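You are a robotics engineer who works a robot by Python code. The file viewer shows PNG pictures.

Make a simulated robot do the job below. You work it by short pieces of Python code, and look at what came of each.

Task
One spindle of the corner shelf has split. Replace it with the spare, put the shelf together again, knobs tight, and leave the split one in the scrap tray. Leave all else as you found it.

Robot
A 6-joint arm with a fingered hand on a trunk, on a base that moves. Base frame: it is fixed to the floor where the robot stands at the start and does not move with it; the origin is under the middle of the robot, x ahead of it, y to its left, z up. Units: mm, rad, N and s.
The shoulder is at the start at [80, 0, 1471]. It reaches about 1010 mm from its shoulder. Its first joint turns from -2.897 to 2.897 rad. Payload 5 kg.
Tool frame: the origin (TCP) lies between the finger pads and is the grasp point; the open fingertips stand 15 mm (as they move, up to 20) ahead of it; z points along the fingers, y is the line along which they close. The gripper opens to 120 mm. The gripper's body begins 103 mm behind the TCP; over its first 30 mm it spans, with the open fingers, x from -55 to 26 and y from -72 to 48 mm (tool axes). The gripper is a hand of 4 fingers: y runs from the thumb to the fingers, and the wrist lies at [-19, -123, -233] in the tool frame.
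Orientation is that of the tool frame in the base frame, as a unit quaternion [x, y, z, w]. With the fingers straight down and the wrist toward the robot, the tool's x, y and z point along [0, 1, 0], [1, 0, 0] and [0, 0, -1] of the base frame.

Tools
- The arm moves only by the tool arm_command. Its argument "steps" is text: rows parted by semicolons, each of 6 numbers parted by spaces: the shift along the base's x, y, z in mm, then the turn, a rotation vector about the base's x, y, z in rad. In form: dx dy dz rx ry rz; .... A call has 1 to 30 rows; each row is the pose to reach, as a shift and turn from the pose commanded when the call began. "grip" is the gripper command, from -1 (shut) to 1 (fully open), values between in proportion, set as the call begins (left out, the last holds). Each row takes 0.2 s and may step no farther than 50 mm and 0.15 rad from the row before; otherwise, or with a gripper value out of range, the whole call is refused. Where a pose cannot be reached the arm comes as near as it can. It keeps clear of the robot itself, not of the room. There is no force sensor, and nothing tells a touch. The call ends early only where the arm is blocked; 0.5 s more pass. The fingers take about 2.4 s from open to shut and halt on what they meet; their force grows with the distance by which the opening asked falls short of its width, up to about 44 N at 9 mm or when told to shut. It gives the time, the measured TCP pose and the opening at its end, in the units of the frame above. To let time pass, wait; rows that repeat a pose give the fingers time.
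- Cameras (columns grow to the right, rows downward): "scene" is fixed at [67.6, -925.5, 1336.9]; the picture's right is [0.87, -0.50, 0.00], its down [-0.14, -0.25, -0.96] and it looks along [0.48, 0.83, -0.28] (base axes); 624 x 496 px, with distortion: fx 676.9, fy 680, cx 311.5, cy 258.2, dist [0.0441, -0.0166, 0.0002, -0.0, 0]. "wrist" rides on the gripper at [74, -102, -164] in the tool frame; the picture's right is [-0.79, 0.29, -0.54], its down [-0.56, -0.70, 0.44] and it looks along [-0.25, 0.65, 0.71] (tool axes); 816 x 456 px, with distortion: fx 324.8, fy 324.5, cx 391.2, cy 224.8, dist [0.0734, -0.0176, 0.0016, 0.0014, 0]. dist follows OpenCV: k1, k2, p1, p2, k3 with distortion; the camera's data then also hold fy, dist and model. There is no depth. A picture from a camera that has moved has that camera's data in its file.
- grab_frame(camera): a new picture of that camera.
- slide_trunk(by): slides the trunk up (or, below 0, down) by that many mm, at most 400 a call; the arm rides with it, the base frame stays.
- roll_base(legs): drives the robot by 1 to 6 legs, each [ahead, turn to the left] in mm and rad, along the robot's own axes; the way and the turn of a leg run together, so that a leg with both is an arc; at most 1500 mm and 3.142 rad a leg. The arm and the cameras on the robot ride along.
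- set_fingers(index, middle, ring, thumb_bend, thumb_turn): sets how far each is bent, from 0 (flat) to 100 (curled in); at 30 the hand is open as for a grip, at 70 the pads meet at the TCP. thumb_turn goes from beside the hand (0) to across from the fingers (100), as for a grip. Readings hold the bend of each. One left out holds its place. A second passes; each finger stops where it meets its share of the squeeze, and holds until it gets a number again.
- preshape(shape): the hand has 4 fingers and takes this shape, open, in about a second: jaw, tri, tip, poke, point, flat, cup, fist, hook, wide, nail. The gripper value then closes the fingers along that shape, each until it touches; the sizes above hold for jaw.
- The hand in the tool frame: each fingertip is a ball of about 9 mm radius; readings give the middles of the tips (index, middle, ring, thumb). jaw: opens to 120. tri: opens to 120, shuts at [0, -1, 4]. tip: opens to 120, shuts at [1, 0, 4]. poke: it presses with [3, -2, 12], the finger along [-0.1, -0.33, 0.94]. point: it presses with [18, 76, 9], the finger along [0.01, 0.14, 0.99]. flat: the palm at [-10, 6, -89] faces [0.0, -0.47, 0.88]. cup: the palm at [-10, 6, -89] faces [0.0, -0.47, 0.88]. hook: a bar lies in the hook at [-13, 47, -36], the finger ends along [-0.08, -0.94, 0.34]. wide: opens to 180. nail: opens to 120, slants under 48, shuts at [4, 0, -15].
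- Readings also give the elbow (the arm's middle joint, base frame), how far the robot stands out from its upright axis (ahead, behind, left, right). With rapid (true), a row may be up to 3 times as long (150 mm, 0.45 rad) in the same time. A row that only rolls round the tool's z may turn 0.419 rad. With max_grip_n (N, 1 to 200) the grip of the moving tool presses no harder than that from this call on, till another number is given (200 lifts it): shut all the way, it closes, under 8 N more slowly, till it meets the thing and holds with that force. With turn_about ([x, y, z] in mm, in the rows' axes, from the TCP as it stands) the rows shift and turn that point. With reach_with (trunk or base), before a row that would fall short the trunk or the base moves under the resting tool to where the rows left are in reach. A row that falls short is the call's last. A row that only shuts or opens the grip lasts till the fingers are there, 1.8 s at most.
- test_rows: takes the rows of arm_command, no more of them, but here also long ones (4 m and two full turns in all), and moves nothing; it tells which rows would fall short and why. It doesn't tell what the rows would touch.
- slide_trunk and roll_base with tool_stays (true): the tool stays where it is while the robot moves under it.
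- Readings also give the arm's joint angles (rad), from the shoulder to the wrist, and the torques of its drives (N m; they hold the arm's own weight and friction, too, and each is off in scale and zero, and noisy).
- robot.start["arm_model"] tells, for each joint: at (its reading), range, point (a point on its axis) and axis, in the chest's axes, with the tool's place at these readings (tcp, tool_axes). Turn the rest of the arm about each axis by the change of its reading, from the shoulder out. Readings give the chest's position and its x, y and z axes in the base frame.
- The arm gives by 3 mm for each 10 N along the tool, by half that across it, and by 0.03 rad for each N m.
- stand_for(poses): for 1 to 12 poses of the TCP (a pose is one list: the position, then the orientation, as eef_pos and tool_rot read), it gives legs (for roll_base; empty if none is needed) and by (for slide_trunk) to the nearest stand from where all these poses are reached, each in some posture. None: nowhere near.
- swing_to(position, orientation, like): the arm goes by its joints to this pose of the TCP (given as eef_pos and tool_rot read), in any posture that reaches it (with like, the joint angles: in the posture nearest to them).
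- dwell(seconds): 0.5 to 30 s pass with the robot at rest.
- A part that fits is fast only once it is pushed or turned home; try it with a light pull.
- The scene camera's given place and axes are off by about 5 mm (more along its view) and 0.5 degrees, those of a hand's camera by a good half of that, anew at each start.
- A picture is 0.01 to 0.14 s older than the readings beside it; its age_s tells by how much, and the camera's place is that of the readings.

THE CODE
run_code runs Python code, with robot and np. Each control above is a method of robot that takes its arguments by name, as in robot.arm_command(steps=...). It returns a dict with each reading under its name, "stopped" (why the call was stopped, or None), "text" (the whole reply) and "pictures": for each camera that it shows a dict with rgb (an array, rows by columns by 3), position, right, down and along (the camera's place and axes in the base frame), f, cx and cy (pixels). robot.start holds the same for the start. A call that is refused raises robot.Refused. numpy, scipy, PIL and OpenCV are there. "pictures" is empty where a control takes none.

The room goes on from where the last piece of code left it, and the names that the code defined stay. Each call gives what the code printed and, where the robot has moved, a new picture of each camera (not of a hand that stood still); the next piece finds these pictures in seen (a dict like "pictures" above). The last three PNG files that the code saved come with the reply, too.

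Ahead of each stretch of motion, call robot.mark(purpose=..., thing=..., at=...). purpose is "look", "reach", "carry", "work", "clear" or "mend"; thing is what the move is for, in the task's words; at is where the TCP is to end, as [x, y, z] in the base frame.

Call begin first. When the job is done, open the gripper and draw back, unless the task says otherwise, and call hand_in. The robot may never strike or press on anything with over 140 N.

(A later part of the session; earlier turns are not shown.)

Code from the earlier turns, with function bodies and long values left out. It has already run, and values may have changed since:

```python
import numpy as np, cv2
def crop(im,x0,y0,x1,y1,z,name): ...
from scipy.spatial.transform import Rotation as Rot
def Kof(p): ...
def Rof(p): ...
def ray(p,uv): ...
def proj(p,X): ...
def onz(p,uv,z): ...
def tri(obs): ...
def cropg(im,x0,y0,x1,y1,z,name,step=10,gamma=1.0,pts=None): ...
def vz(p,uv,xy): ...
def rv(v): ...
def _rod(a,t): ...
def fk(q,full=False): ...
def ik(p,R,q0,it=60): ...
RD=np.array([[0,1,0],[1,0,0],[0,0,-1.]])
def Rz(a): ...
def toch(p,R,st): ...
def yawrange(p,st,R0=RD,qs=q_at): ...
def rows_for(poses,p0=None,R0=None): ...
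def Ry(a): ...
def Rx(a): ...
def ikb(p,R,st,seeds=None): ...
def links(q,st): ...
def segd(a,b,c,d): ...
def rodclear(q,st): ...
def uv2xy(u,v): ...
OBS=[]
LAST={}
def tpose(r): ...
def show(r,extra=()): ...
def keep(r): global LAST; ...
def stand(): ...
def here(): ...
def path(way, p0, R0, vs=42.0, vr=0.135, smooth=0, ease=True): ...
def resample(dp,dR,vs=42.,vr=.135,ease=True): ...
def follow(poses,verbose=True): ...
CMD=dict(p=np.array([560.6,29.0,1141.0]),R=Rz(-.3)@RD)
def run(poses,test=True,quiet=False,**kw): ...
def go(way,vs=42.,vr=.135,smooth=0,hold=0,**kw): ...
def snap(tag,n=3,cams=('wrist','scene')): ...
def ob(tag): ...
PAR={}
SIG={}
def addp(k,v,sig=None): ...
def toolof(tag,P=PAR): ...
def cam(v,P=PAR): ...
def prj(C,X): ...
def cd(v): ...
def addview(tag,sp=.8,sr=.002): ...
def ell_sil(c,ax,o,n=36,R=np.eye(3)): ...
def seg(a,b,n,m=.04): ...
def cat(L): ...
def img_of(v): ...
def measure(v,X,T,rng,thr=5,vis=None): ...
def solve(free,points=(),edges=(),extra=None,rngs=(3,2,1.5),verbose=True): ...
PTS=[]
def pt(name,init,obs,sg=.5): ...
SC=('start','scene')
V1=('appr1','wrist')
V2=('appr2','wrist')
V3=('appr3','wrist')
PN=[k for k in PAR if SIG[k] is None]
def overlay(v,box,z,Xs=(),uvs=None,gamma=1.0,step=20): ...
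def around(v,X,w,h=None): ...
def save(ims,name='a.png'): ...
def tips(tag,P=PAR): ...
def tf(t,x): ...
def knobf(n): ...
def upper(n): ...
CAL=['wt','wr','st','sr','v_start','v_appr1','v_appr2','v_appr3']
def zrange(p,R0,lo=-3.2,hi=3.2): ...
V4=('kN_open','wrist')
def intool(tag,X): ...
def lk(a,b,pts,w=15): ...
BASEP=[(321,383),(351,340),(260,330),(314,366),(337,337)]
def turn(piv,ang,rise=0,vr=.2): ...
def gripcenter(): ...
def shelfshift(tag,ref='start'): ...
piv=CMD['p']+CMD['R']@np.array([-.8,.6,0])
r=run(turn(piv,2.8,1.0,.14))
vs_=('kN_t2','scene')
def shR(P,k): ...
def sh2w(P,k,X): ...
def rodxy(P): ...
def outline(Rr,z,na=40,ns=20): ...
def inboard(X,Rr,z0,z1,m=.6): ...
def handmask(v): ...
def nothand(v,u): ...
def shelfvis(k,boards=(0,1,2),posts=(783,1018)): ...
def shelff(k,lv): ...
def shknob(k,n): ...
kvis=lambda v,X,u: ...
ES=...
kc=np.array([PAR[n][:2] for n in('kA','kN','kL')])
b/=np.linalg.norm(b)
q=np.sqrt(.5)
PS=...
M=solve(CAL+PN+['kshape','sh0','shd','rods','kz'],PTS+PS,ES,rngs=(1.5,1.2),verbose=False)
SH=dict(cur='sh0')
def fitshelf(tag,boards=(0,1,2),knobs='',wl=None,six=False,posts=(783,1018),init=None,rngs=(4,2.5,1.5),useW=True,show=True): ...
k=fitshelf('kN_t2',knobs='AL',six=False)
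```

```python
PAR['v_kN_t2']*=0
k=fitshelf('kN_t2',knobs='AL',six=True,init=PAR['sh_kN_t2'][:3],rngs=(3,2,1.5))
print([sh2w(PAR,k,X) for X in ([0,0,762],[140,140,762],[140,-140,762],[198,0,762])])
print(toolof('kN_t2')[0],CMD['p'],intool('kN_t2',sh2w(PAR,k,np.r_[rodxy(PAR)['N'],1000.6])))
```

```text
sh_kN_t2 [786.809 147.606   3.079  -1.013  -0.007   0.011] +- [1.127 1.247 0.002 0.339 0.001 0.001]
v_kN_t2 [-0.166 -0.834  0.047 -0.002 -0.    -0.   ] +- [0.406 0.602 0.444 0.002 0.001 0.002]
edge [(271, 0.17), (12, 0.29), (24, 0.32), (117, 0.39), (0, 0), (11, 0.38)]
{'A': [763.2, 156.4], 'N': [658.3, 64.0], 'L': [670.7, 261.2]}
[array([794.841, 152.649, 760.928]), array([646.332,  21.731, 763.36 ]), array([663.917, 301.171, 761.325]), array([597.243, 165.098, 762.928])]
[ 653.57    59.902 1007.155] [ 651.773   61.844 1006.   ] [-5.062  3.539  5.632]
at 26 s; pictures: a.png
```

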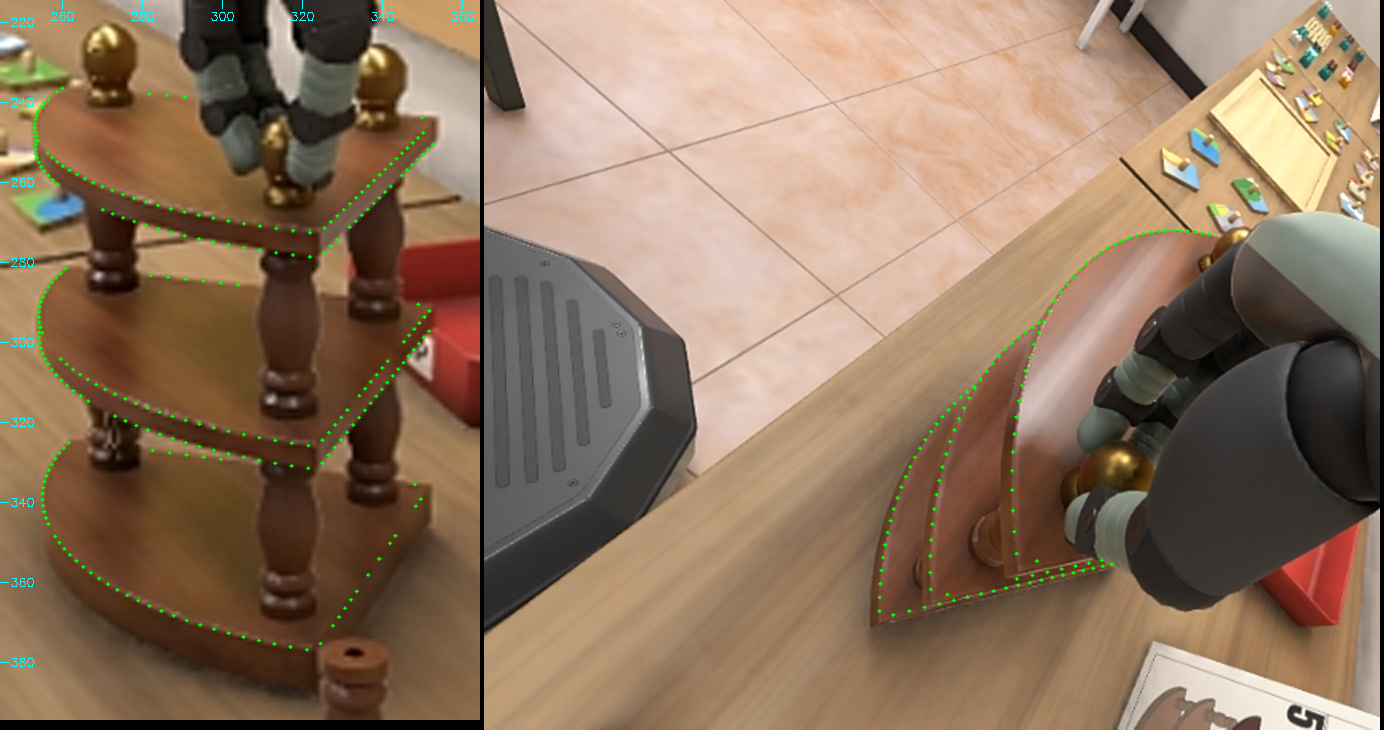

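```python
def yawof(R): v=R@np.array([0,1,0]);return np.arctan2(v[1],v[0])
def roll(p,y0,y1,vr=.3):
    n=int(np.ceil(abs(y1-y0)/vr))+1;w=np.ones(n);w[0]=w[-1]=.5
    return [(np.array(p,float),Rz(y0+(y1-y0)*f)@RD) for f in np.cumsum(w)/w.sum()]
y0=yawof(CMD['R']);print(y0)
p1=np.array([655.5,63.3,1004.3])
robot.mark(purpose='work',thing='near knob',at=[656,63,1004])
ps=[(CMD['p']+(p1-CMD['p'])*f,CMD['R']) for f in(.4,.8,1)]+roll(p1,y0,-1.65)
r=run(ps,grip=-0.15);o=snap('kN_o2')
k=fitshelf('kN_o2',knobs='AL',init=PAR['sh_kN_t2'][:3]*.5+.5*np.array([797,154,3.078]),rngs=(3,2,1.5));SH['cur']=k
def fitknob(tag,init,views=('wrist','scene')):
    n='k_'+tag;addp(n,init,[3,3,5])
    E=[dict(v=(tag,c),f=knobf(n),vis=lambda v,X,u:(X[:,2]>PAR[n][2]-7)&nothand(v,u),s=.6,k=2 if c=='wrist' else 1) for c in views]
    solve([n],(),E,rngs=(3,1.5,1),verbose=False);print(tag,'knob',PAR[n],'in tool',intool(tag,PAR[n]));return PAR[n]
kk=fitknob('kN_o2',sh2w(PAR,k,np.r_[rodxy(PAR)['N'],1001]))
v=('kN_o2','wrist');vs_=('kN_o2','scene')
save([overlay(v,(340,250,440,350),6,[knobf('k_kN_o2')(PAR,cam(v)[0])[0]]),overlay(V4,(340,250,440,350),6),overlay(vs_,(295,235,335,285),12)],'b.png')
```

```text
1.6799999999999995
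TEST: would fall short: row 15, 16 (row 15: joint 5 at its end (1 is at the shoulder); short by 2.0 mm and 2.827 rad; another posture of the arm reaches the last pose; with reach_with the robot looks for a place from which the rows are in reach)
fingertips at the last pose, as now bent (base frame): [[663.0, 50.0, 1000.0], [639.0, 49.0, 1000.0], [623.0, 73.0, 1082.0], [655.0, 85.0, 1001.0]]
sh_kN_o2 [796.695 153.469   3.075] +- [0.185 0.325 0.002]
v_kN_o2 [ 1.182  2.274  0.778 -0.004 -0.     0.002] +- [0.293 0.459 0.493 0.002 0.001 0.002]
edge [(270, 0.37), (12, 0.25), (24, 0.3), (102, 0.81), (0, 0), (11, 1.03)]
{'A': [762.5, 155.8], 'N': [657.2, 63.8], 'L': [670.5, 261.0]}
kN_o2 knob [ 658.81    61.282 1000.13 ] in tool [-3.634 -2.14   7.779]
at 26 s; pictures: scene, wrist, a.png, b.png
```

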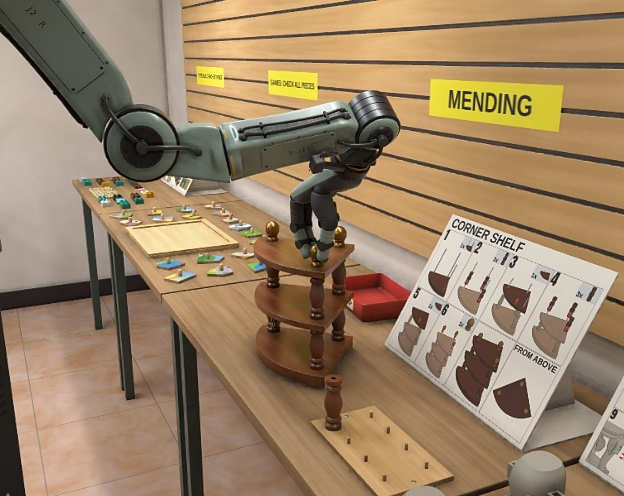

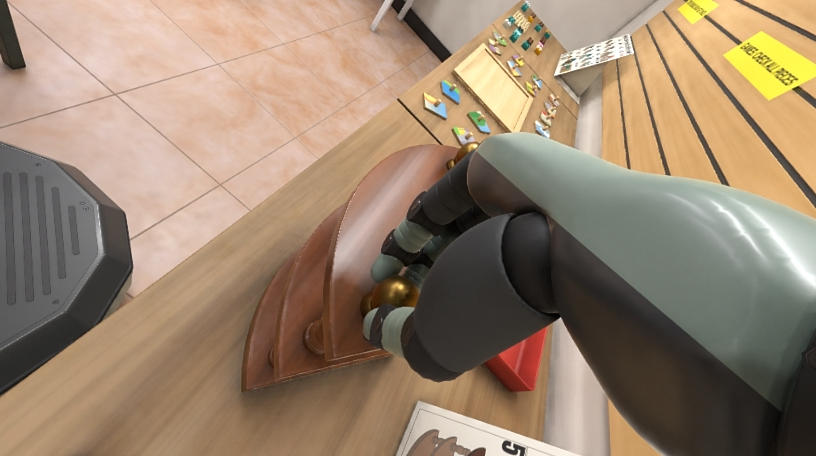

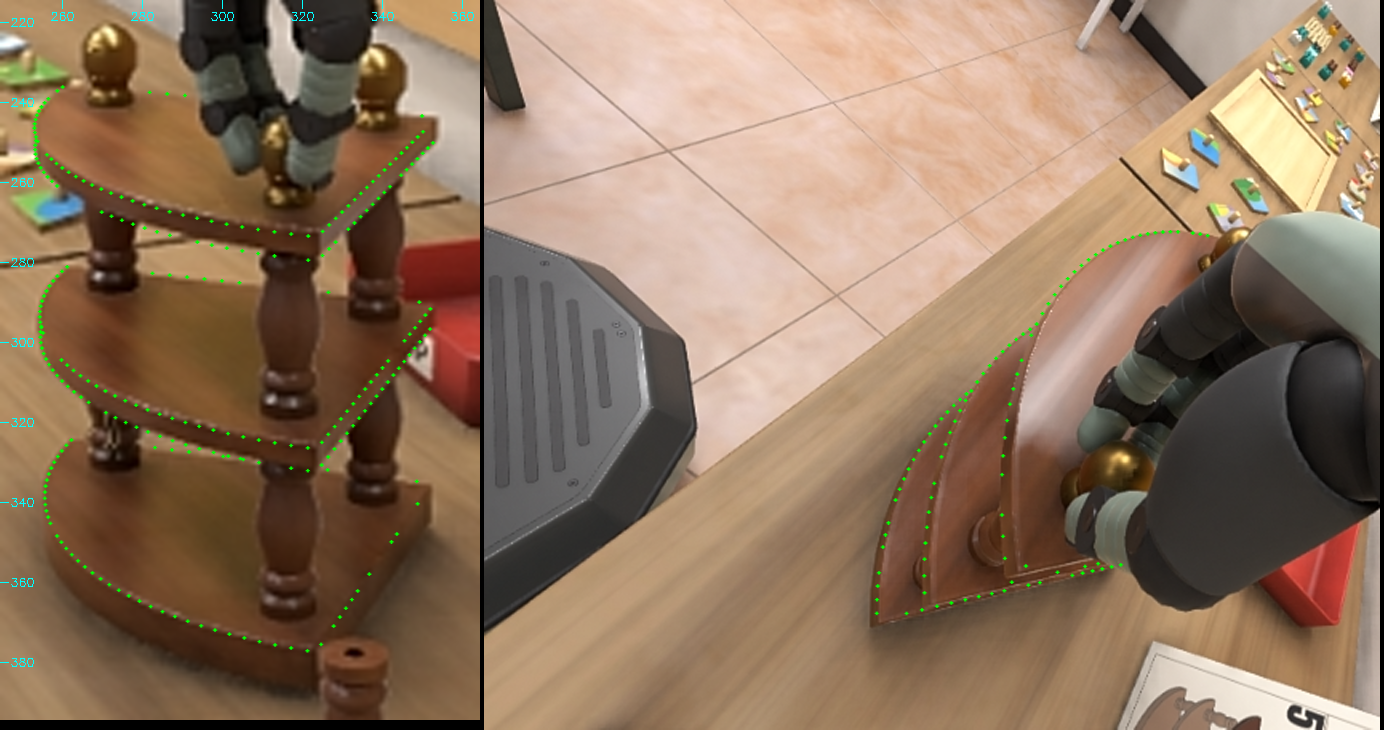

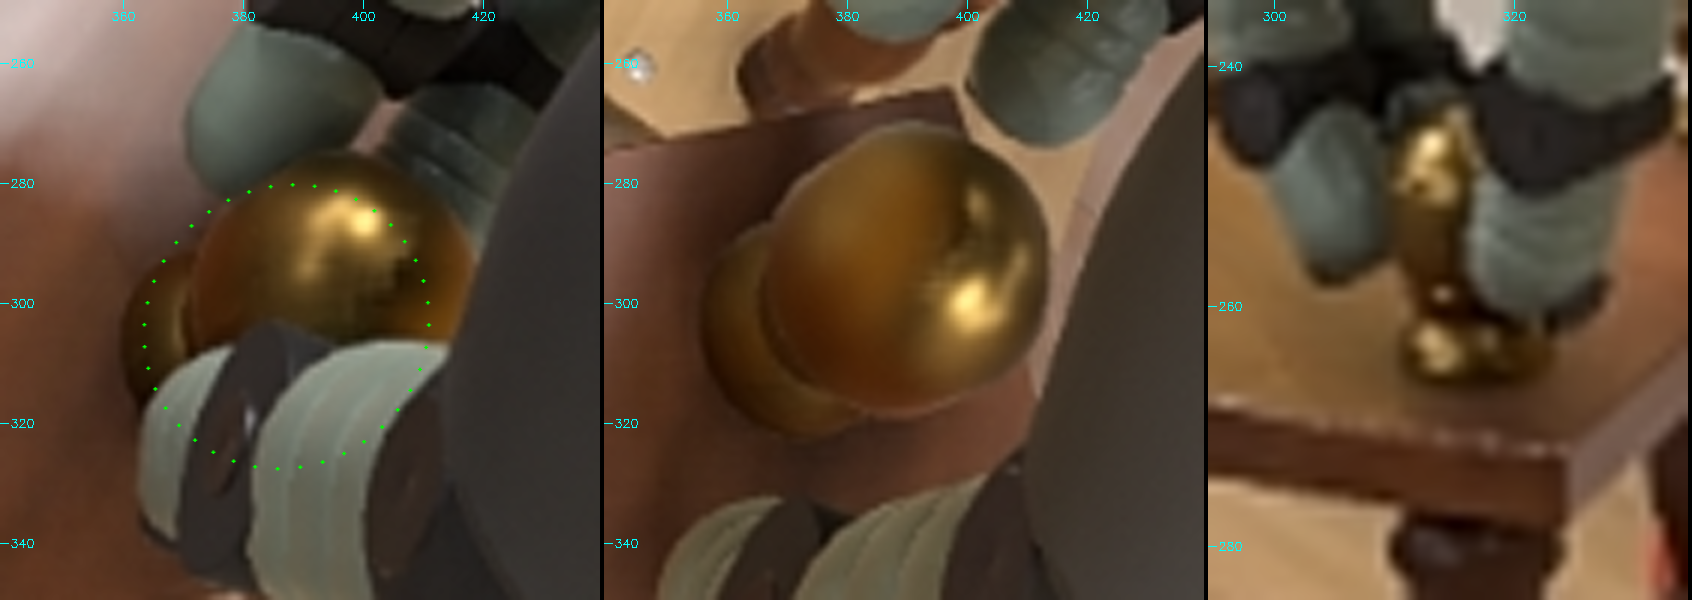

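```python
def rows_for(poses,p0=None,R0=None):
    p0=CMD['p'] if p0 is None else p0;R0=CMD['R'] if R0 is None else R0
    out=[];prev=np.zeros(3)
    for p,R in poses:
        w=Rot.from_matrix(R@R0.T).as_rotvec();n=np.linalg.norm(w)
        if n>1e-6:
            w2=w*(1-2*np.pi/n)
            if np.linalg.norm(w2-prev)<np.linalg.norm(w-prev): w=w2
        prev=w;out.append(' '.join('%.2f'%v for v in (np.array(p)-p0))+' '+' '.join('%.5f'%v for v in w))
    return '; '.join(out)
_run=run
def run(poses,**kw):
    r=_run(poses,**kw)
    if r is None or r['stopped']: raise RuntimeError('move not done')
    return r
print(ob('kN_o2')['wrist']['position'],ob('kN_t2')['wrist']['position'],ob('kN_t2')['r']['eef_pos'])
OBS.pop();del PAR['v_kN_o2']
r=run(ps,grip=-0.15);o=snap('kN_o2')
k=fitshelf('kN_o2',knobs='AL',init=np.array([796,153.5,3.078]),rngs=(3,2,1.5));SH['cur']=k
kk=fitknob('kN_o2',sh2w(PAR,k,np.r_[rodxy(PAR)['N'],1001]))
v=('kN_o2','wrist');vs_=('kN_o2','scene')
save([overlay(v,(340,250,440,350),6,[knobf('k_kN_o2')(PAR,cam(v)[0])[0]]),overlay(V4,(340,250,440,350),6),overlay(vs_,(295,235,335,285),12)],'b.png')
```

```text
[ 588.8  -48.7 1168.6] [ 588.8  -48.7 1168.6] [651.2, 61.8, 1005.3]
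t 29.7 pos [ 654.8   64.7 1003.2] err [-0.7  1.4 -1.1] [-0.006 -0.004 -0.003] w 50.8 bend [53.0, 53.0, 95.0, 53.0, 100.0] zc 1558.3
sh_kN_o2 [793.554 149.899   3.076] +- [0.155 0.272 0.002]
v_kN_o2 [ 1.416 -0.949  0.224 -0.001 -0.001 -0.   ] +- [0.231 0.279 0.299 0.002 0.002 0.002]
edge [(265, 0.21), (3, 0.2), (25, 0.25), (23, 0.58), (21, 0.35), (0, 0)]
{'A': [759.4, 152.1], 'N': [654.2, 60.0], 'L': [667.2, 257.2]}
kN_o2 knob [ 654.308   59.835 1002.256] in tool [-0.282  6.262  1.58 ]
at 30 s; pictures: scene, wrist, a.png, b.png
```

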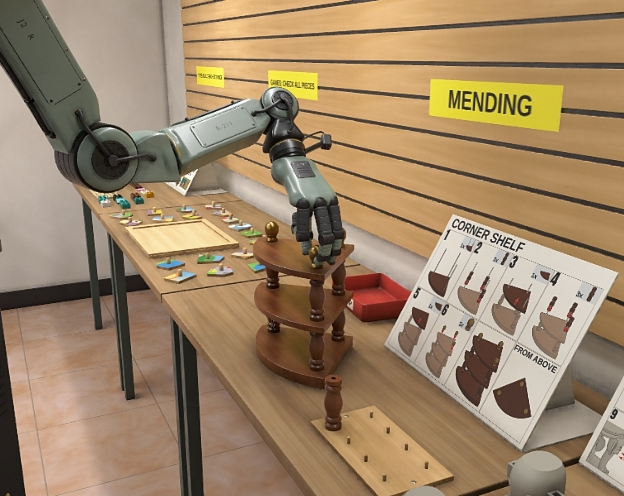

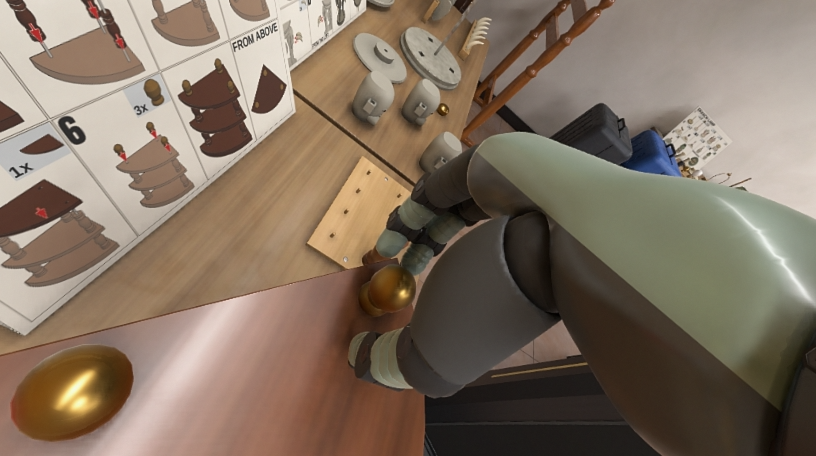

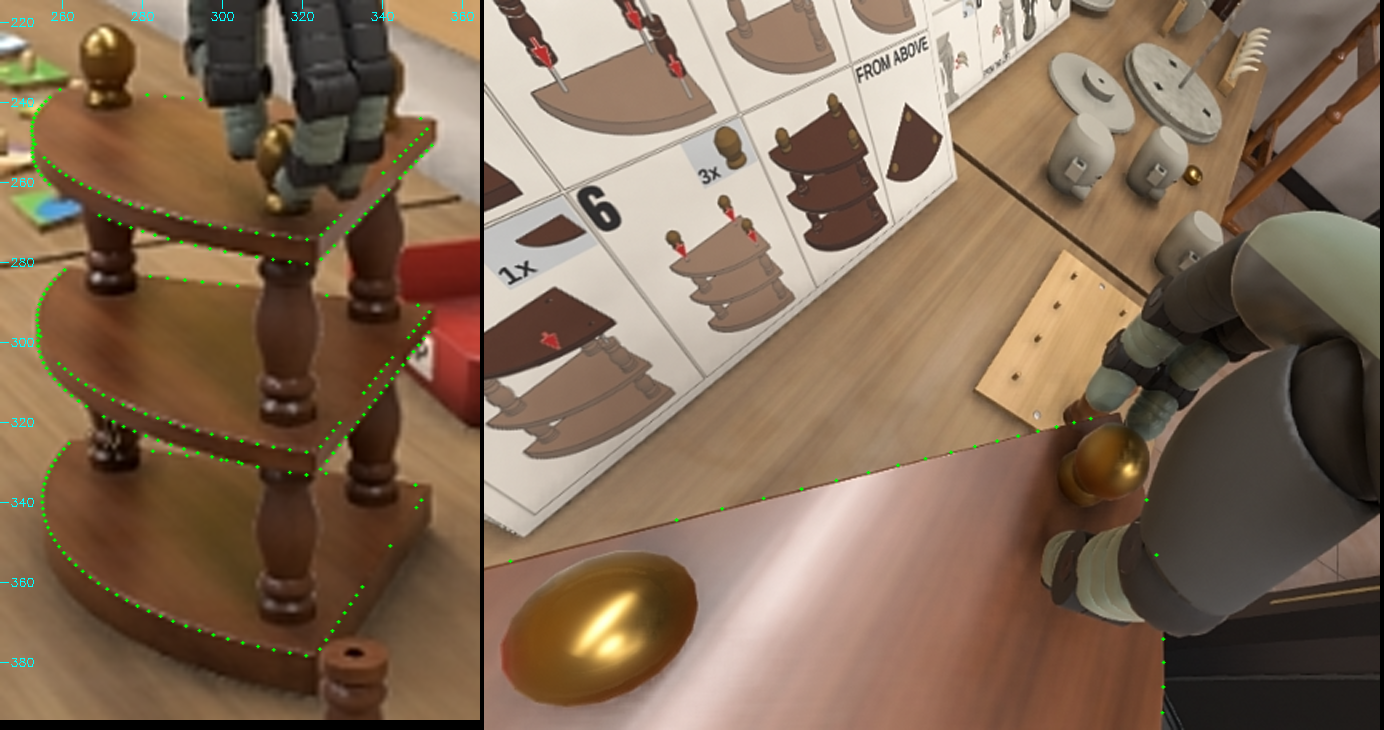

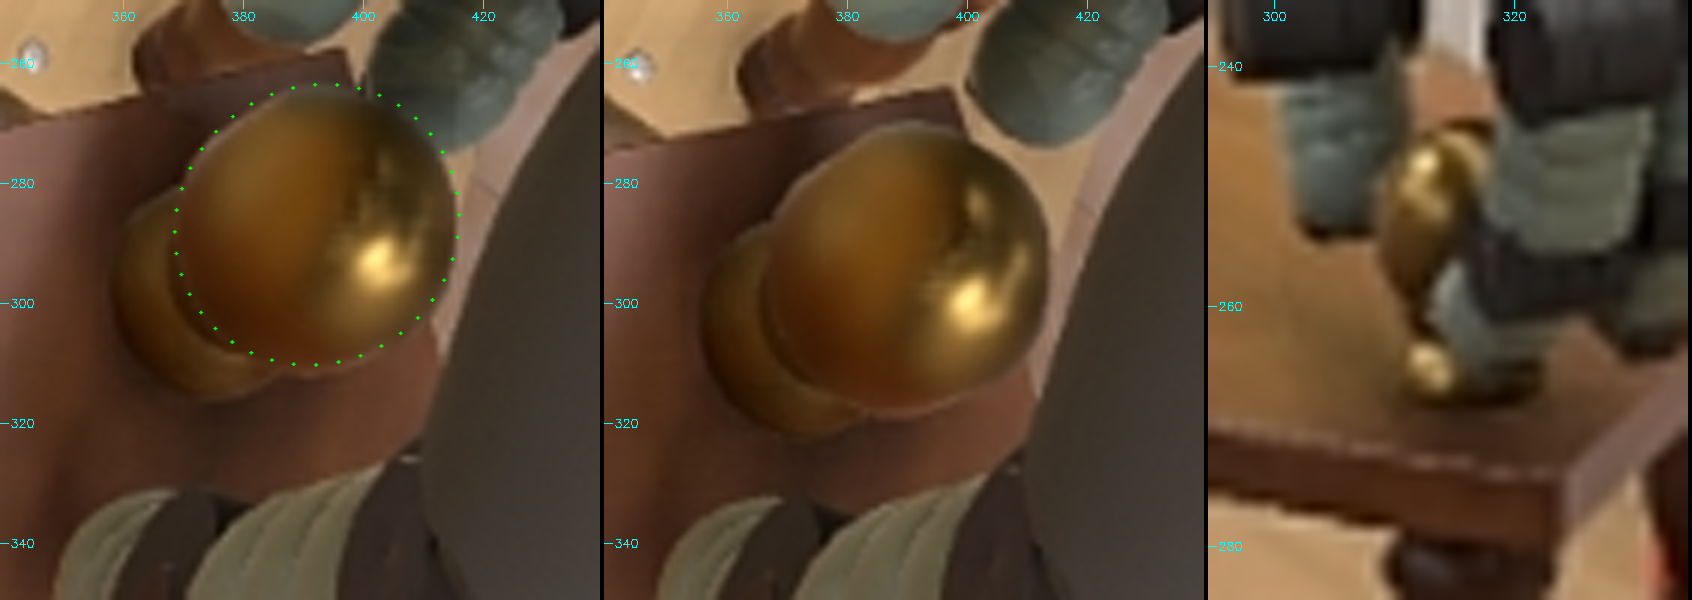

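```python
GC=np.array([-.8,.6,0])
def stroke(tag,shift,ang,rise=-1.0,lift=3.0,**kw):
    p=CMD['p']+shift
    run([(p,CMD['R'])],quiet=True,grip=-1,**kw) if np.linalg.norm(shift)<1e-6 else (run([(p,CMD['R'])]*7,quiet=True,grip=-1,**kw))
    g=gripcenter();print('grip',g,LAST['width'])
    piv=CMD['p']+CMD['R']@np.array([g[0],g[1],0]).clip(-2.5,2.5)
    ps=turn(piv,ang,rise,.14)
    if lift: ps+=[(ps[-1][0]+[0,0,lift],ps[-1][1])]
    r=run(ps);print('grip',gripcenter(),r['joint torques']);return snap(tag)
sh=CMD['R']@np.array([.5,5.3,0])+[0,0,1.0]
o=stroke('kN_t3',sh,3.33)
k=fitshelf('kN_t3',knobs='AL',six=True,rngs=(3,2,1.5),useW=False,show=False);print(PAR[k],[sh2w(PAR,k,X)[2] for X in ([0,0,762],[140,140,762],[140,-140,762])])
save([overlay(('kN_t3','wrist'),(320,220,460,380),4),overlay(('kN_t2','scene'),(295,235,335,285),12),overlay(('kN_t3','scene'),(295,235,335,285),12)])
```

```text
grip [-1.002  0.569 19.988] 15.8
t 37.2 pos [ 654.4   56.  1008.1] err [ 0.8 -0.8  0.8] [ 0.004 -0.004 -0.005] w 10.2 bend [73.0, 63.0, 100.0, 65.0, 100.0] zc 1556.1
grip [-8.044  1.285 18.684] [-5.11, 26.59, -0.72, 6.1, 2.57, -0.19, -0.04]
{'A': [752.1, 141.2], 'N': [651.0, 44.7], 'L': [655.5, 242.3]}
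[794.876 152.405   3.118   2.694   0.012  -0.009] [np.float64(764.6112677395099), np.float64(761.7448463114995), np.float64(765.1666731337025)]
at 37 s; pictures: scene, wrist, a.png
```

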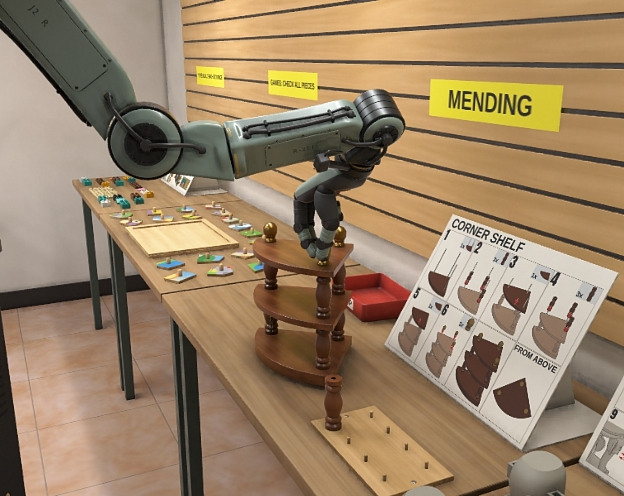

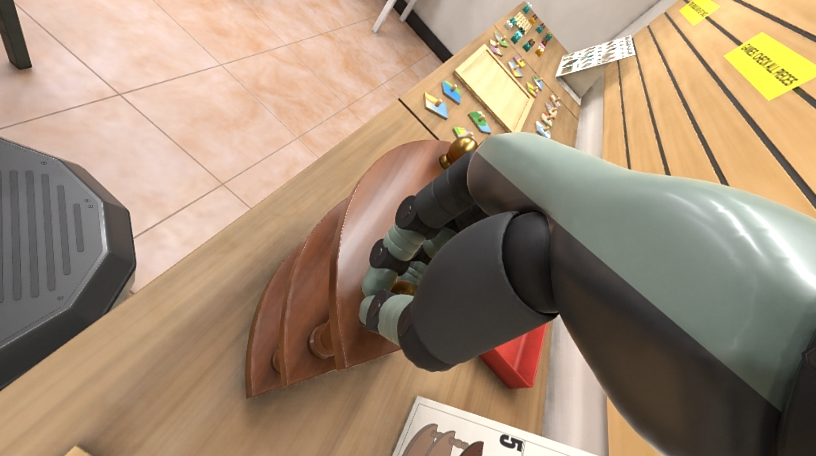

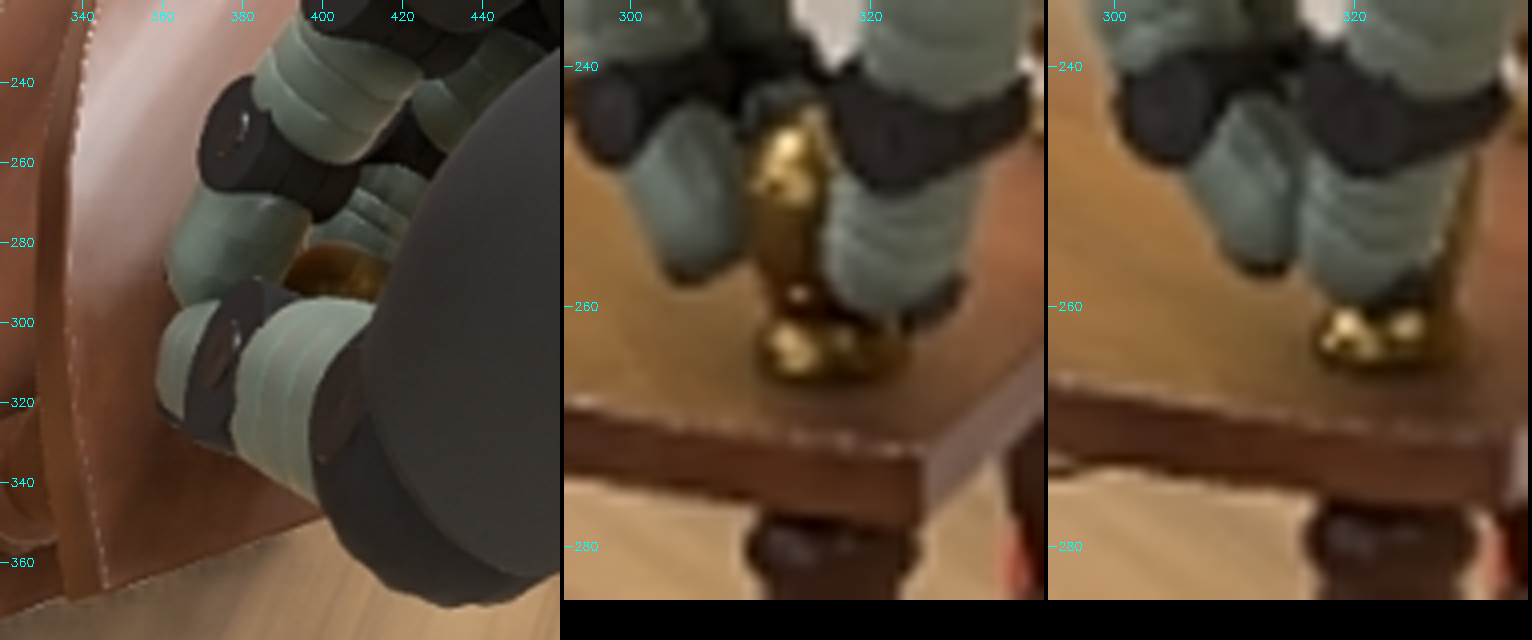

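```python
robot.mark(purpose='mend',thing='near knob',at=[660,57,1005])
p1=CMD['p']+[0,0,-2.5]
r=run([(p1,CMD['R']),(p1+[2,0,0],CMD['R']),(p1+[5,0,0],CMD['R']),(p1+[8,0,0],CMD['R'])],grip=-0.05);o=snap('kN_o3')
save([overlay(('kN_o3','scene'),(245,215,365,395),5,step=10),overlay(('kN_o3','wrist'),(220,120,480,420),3)])
```

```text
t 39.0 pos [ 662.5   58.4 1003.4] err [ 0.9  1.6 -1.4] [ 0.004  0.    -0.003] w 57.4 bend [51.0, 50.0, 95.0, 51.0, 100.0] zc 1558.1
at 39 s; pictures: scene, wrist, a.png
```

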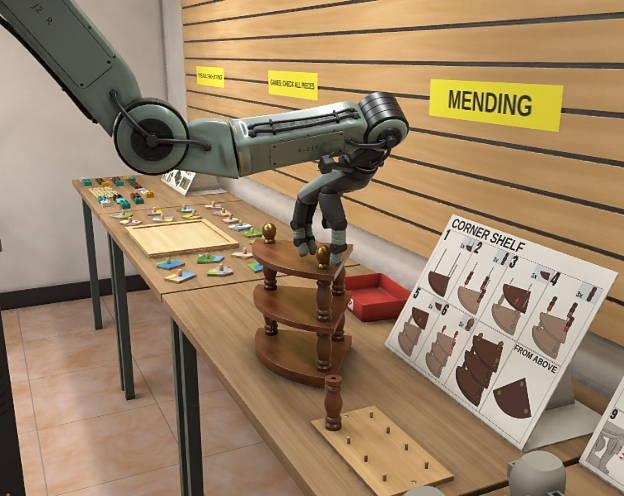

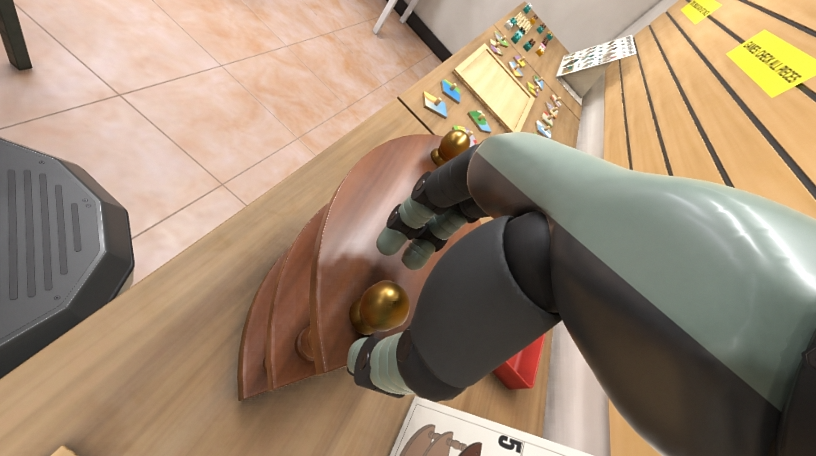

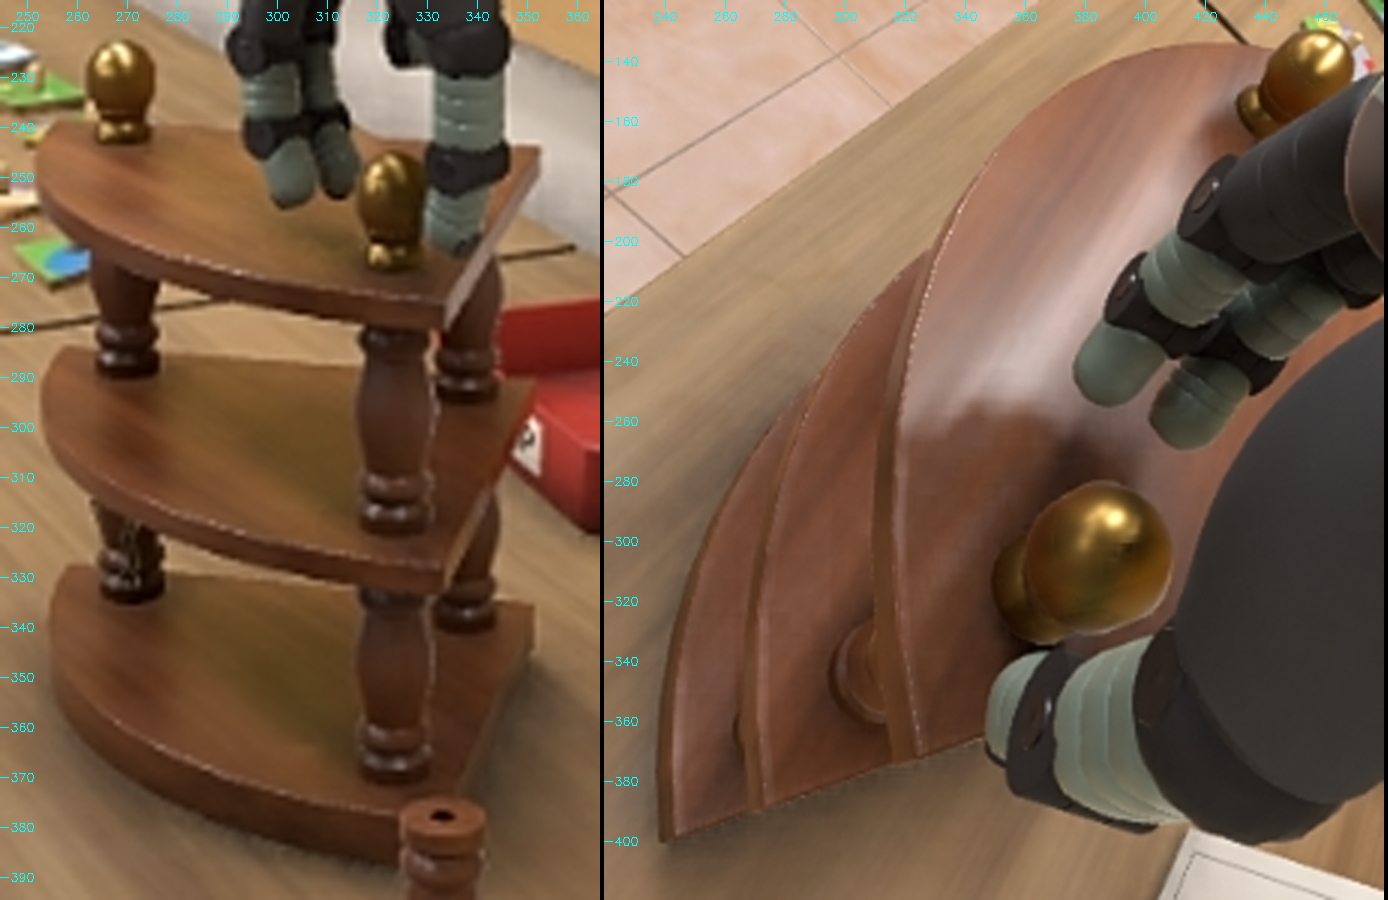

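```python
def pose_from(tag,apex,near,z):
    C=cd((tag,'scene'));a=onz(C,apex,z);n=onz(C,near,z);ang=np.arctan2(n[1]-a[1],n[0]-a[0]);return np.r_[n[:2]-198.6*np.array([np.cos(ang),np.sin(ang)]),(ang-np.pi/4)%(2*np.pi)]
ini=pose_from('kN_o3',(352.5,244),(333.3,275.3),977);print(ini)
k=fitshelf('kN_o3',knobs='L',init=ini,rngs=(3,2,1.5));SH['cur']=k
def knobrise(tag,k,n,views=('scene','wrist')):
    nm='kz_'+tag+n;addp(nm,[1001],5)
    f=lambda P,o: ell_sil(sh2w(P,k,np.r_[rodxy(P)[n],P[nm][0]]),[P['kshape'][0]]*2+[P['kshape'][1]],o,60)
    out=[]
    for c in views:
        PAR[nm][:]=1001;solve([nm],(),[dict(v=(tag,c),f=f,vis=lambda v,X,u:(X[:,2]>1000)&nothand(v,u),s=.6,k=2 if c=='wrist' else 1)],rngs=(2,1.5,1),verbose=False);out.append(round(float(PAR[nm][0]),2))
    return out
print('start',[knobrise('start','sh0',n,('scene',)) for n in 'NLA'],'o2',knobrise('kN_o2','sh_kN_o2','N'),'o3',knobrise('kN_o3',k,'N'),knobrise('kN_o3',k,'L'))
save([overlay(SC,(302,240,328,276),16,step=5,gamma=.8),overlay(('kN_o3','scene'),(310,240,336,276),16,step=5,gamma=.8)],'b.png')
```

```text
[792.287 152.417   3.176]
sh_kN_o3 [793.238 153.203   3.173] +- [0.151 0.288 0.002]
v_kN_o3 [-0.311  0.975 -0.015 -0.003 -0.     0.005] +- [0.246 0.347 0.386 0.002 0.001 0.002]
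edge [(263, 0.18), (24, 0.46), (99, 0.67), (19, 0.68)]
{'A': [759.0, 152.1], 'N': [663.3, 50.3], 'L': [657.1, 247.8]}
start [[999.42], [999.16], [1001.45]] o2 [1002.11, 1002.27] o3 [1000.19, 998.48] [999.29, 1000.77]
at 39 s; pictures: a.png, b.png
```

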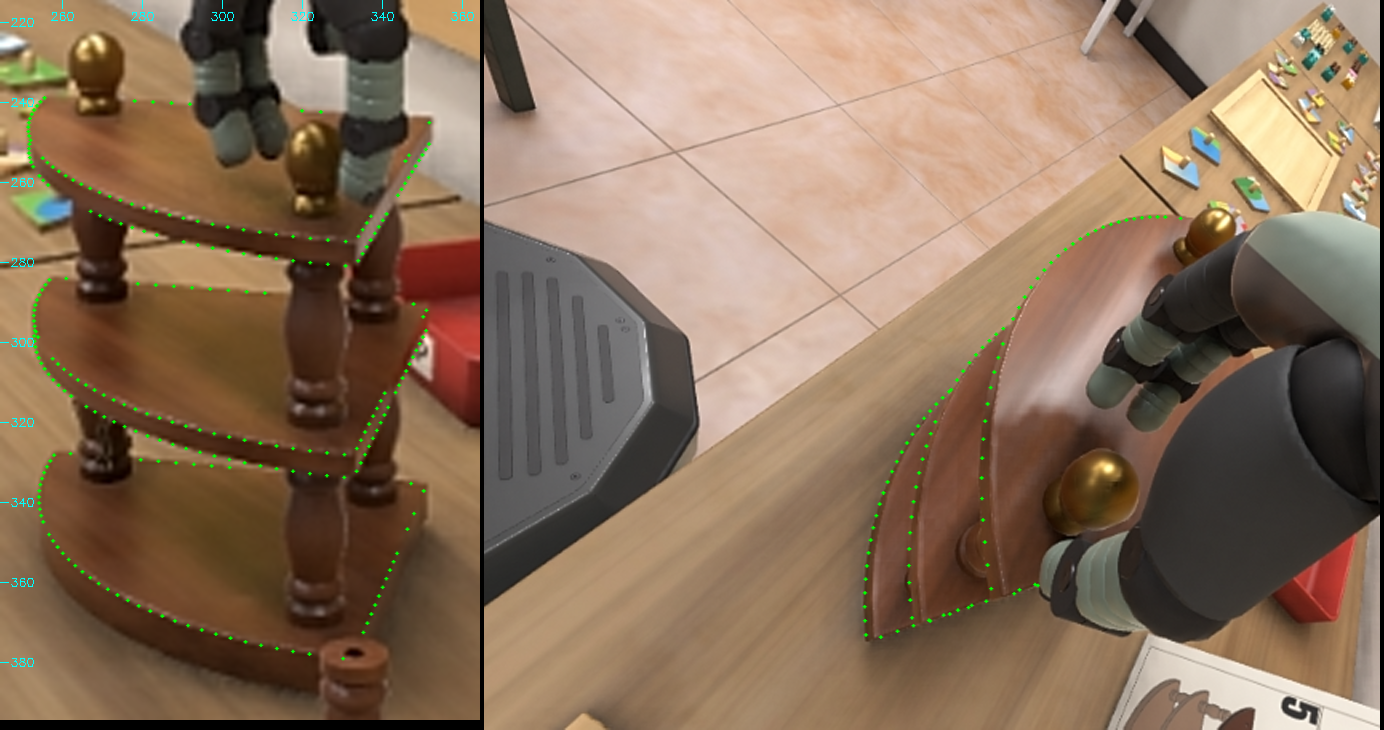

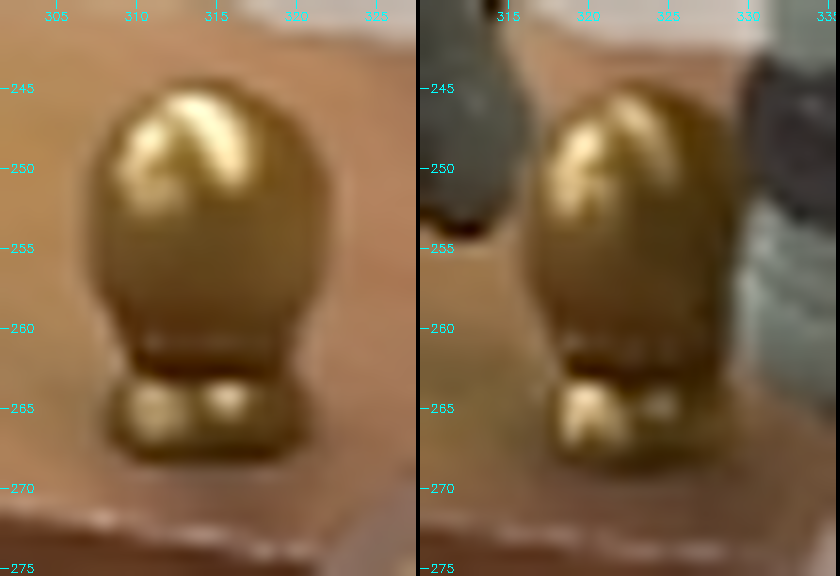

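```python
robot.mark(purpose='work',thing='near knob',at=[663,50,1006])
y0=yawof(CMD['R']);p1=np.array([663.6,49.7,1006.5])
ps=[((CMD['p']+p1)/2,CMD['R']),(p1,CMD['R'])]+roll(p1,y0,-1.66)
r=run(ps,grip=-0.25);o=snap('kN_o4');addview('kN_o4',1.)
def knob_in_tool(tag,zt,init=(0,0)):
    # knob outline in the wrist picture only, at a known height in the tool frame
    nm='kt_'+tag;addp(nm,init,5)
    def f(P,o):
        p,R=toolof(tag,P);return ell_sil(p+R@np.r_[P[nm],zt],[P['kshape'][0]]*2+[P['kshape'][1]],o,60)
    vis=lambda v,X,u:(intool(tag,X)[:,2]<zt+5)&nothand(v,u)
    M=solve([nm],(),[dict(v=(tag,'wrist'),f=f,vis=vis,s=.6)],rngs=(6,3,1.5),verbose=False)
    return PAR[nm].copy(),overlay((tag,'wrist'),(340,245,440,345),4,[f(PAR,cam((tag,'wrist'))[0])[0][M[0][2]]])
c,im=knob_in_tool('kN_o4',3.6);print(c,knob_in_tool('kN_open',3.0)[0]);save([im])
```

```text
t 43.2 pos [ 663.2   51.6 1006.5] err [-0.4  1.9  0. ] [-0.002  0.    -0.005] w 43.7 bend [55.0, 55.0, 95.0, 56.0, 100.0] zc 1558.1
[-0.096  0.96 ] [-1.253  1.556]
at 43 s; pictures: scene, wrist, a.png
```

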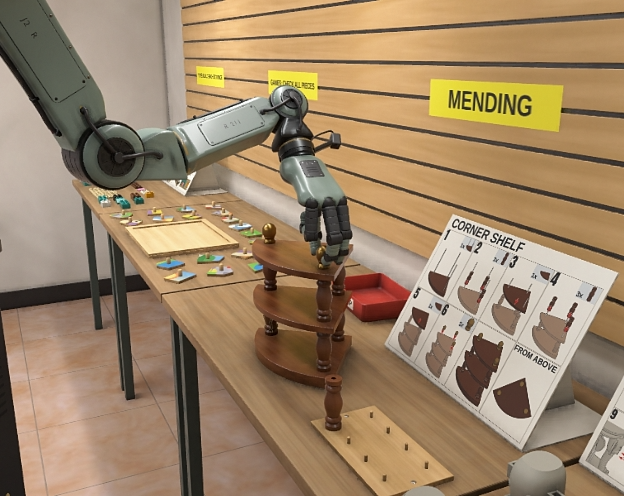

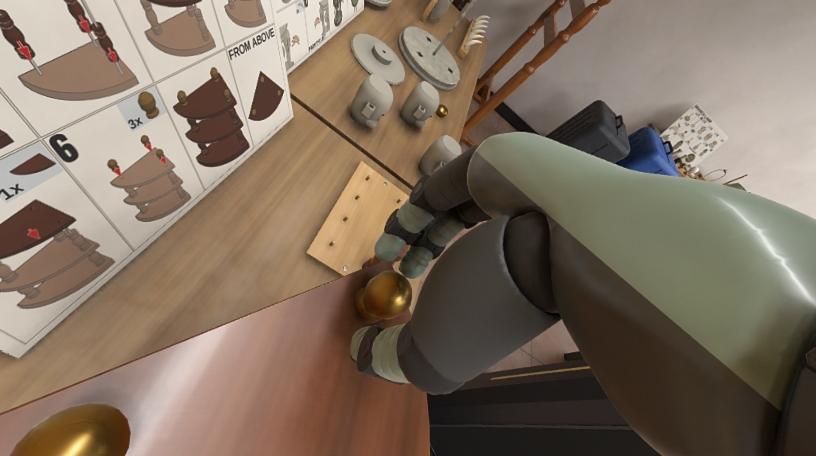

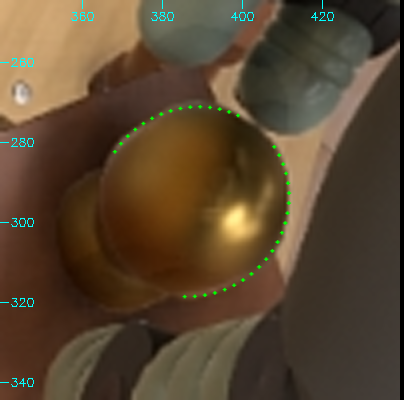

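```python
def stroke(tag,ang,g=-0.69,rise=0.,lift=2.0,shift=(0,0,0),**kw):
    p=CMD['p']+shift
    run([(p,CMD['R'])]*(1 if np.linalg.norm(shift)<1e-6 else 4),quiet=True,grip=g,**kw)
    gc=gripcenter();print('grip',gc,LAST['width'],LAST['fingertips'])
    piv=CMD['p']+CMD['R']@np.array([0,.7,0])
    ps=turn(piv,ang,rise,.14)
    if lift: ps+=[(ps[-1][0]+[0,0,lift],ps[-1][1])]
    r=run(ps);print('grip',gripcenter(),r['joint torques'],LAST['fingertips']);return snap(tag)
o=stroke('kN_t4',3.33,rise=-.3)
save([overlay(('kN_t4','wrist'),(320,220,460,380),4),overlay(('kN_o3','scene'),(303,235,343,285),12,step=10),overlay(('kN_t4','scene'),(303,235,343,285),12,step=10)])
```

```text
grip [-0.666  1.851 20.159] 24.1 [[10.7, 18.5, 3.9], [-11.1, 19.1, 3.8], [-32.9, -7.7, -69.5], [-0.1, -18.8, 3.5]]
t 49.9 pos [ 662.5   49.3 1006.5] err [-1.1  1.  -1.7] [ 0.002 -0.01  -0.001] w 21.4 bend [65.0, 64.0, 100.0, 63.0, 100.0] zc 1558.7
grip [-0.421  1.17  20.87 ] [-1.87, 32.11, 0.28, 7.42, 1.89, 0.29, -0.02] [[11.5, 18.3, 3.8], [-11.1, 19.1, 3.8], [-32.6, -5.7, -76.2], [-0.3, -20.2, 3.0]]
at 50 s; pictures: scene, wrist, a.png
```

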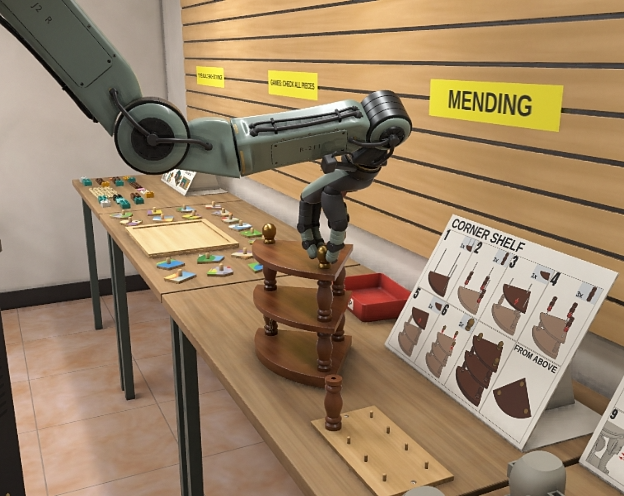

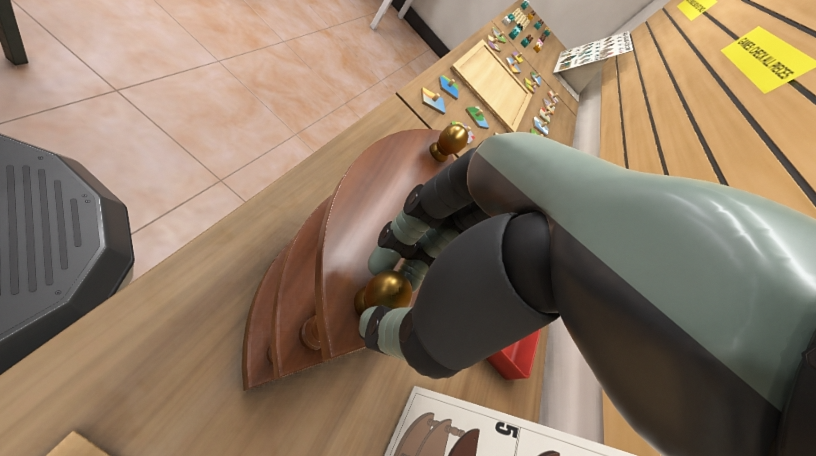

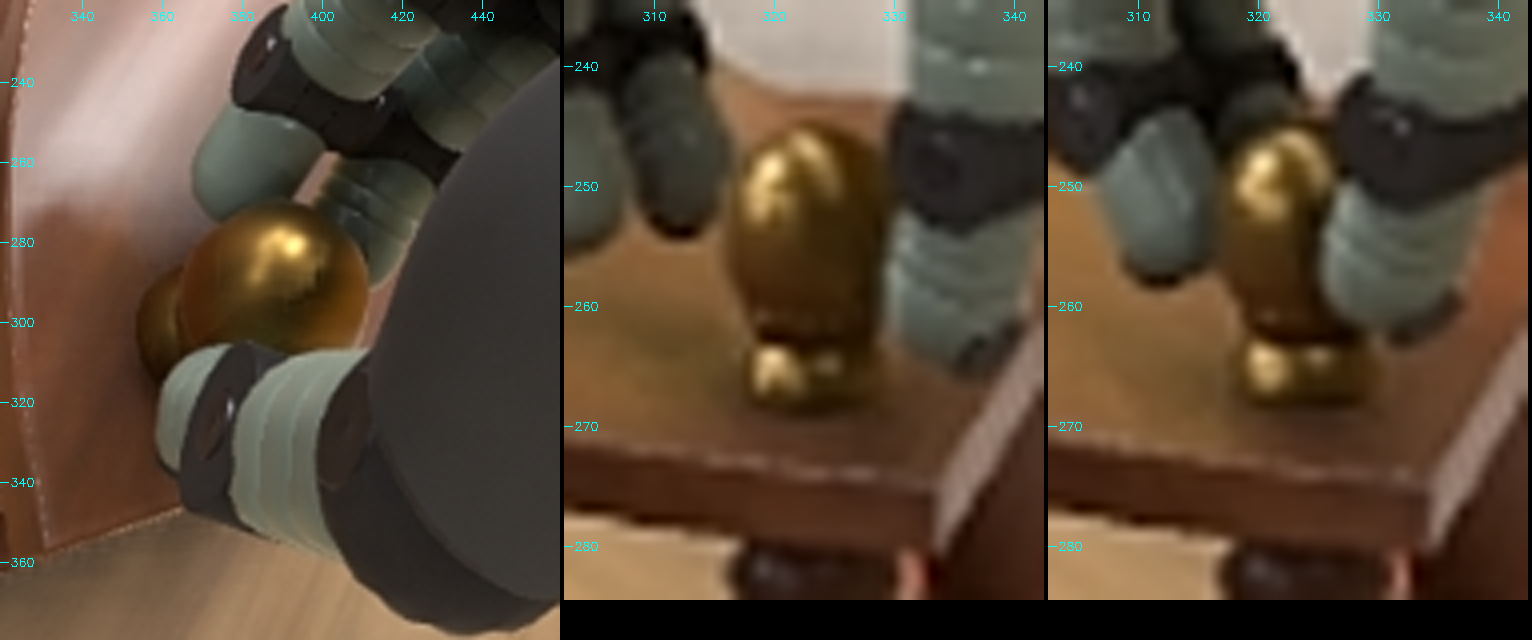

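```python
r=run([(CMD['p']+[0,0,3],CMD['R'])]);o=snap('kN_l4');print(r['joint torques'],r['fingertips'])
save([overlay(('kN_l4','wrist'),(320,220,460,380),4),overlay(('kN_t4','scene'),(303,235,343,285),12,step=10),overlay(('kN_l4','scene'),(303,235,343,285),12,step=10)])
```

```text
t 50.6 pos [ 664.5   49.1 1008.5] err [ 0.9  0.8 -2.7] [ 0.006 -0.004 -0.001] w 21.5 bend [64.0, 63.0, 100.0, 63.0, 100.0] zc 1559.6
[-1.23, 34.16, -0.27, 9.24, 2.06, -0.37, -0.04] [[11.5, 18.3, 3.8], [-12.0, 19.1, 4.3], [-32.6, -5.7, -76.2], [-0.3, -20.2, 3.0]]
at 51 s; pictures: scene, wrist, a.png
```

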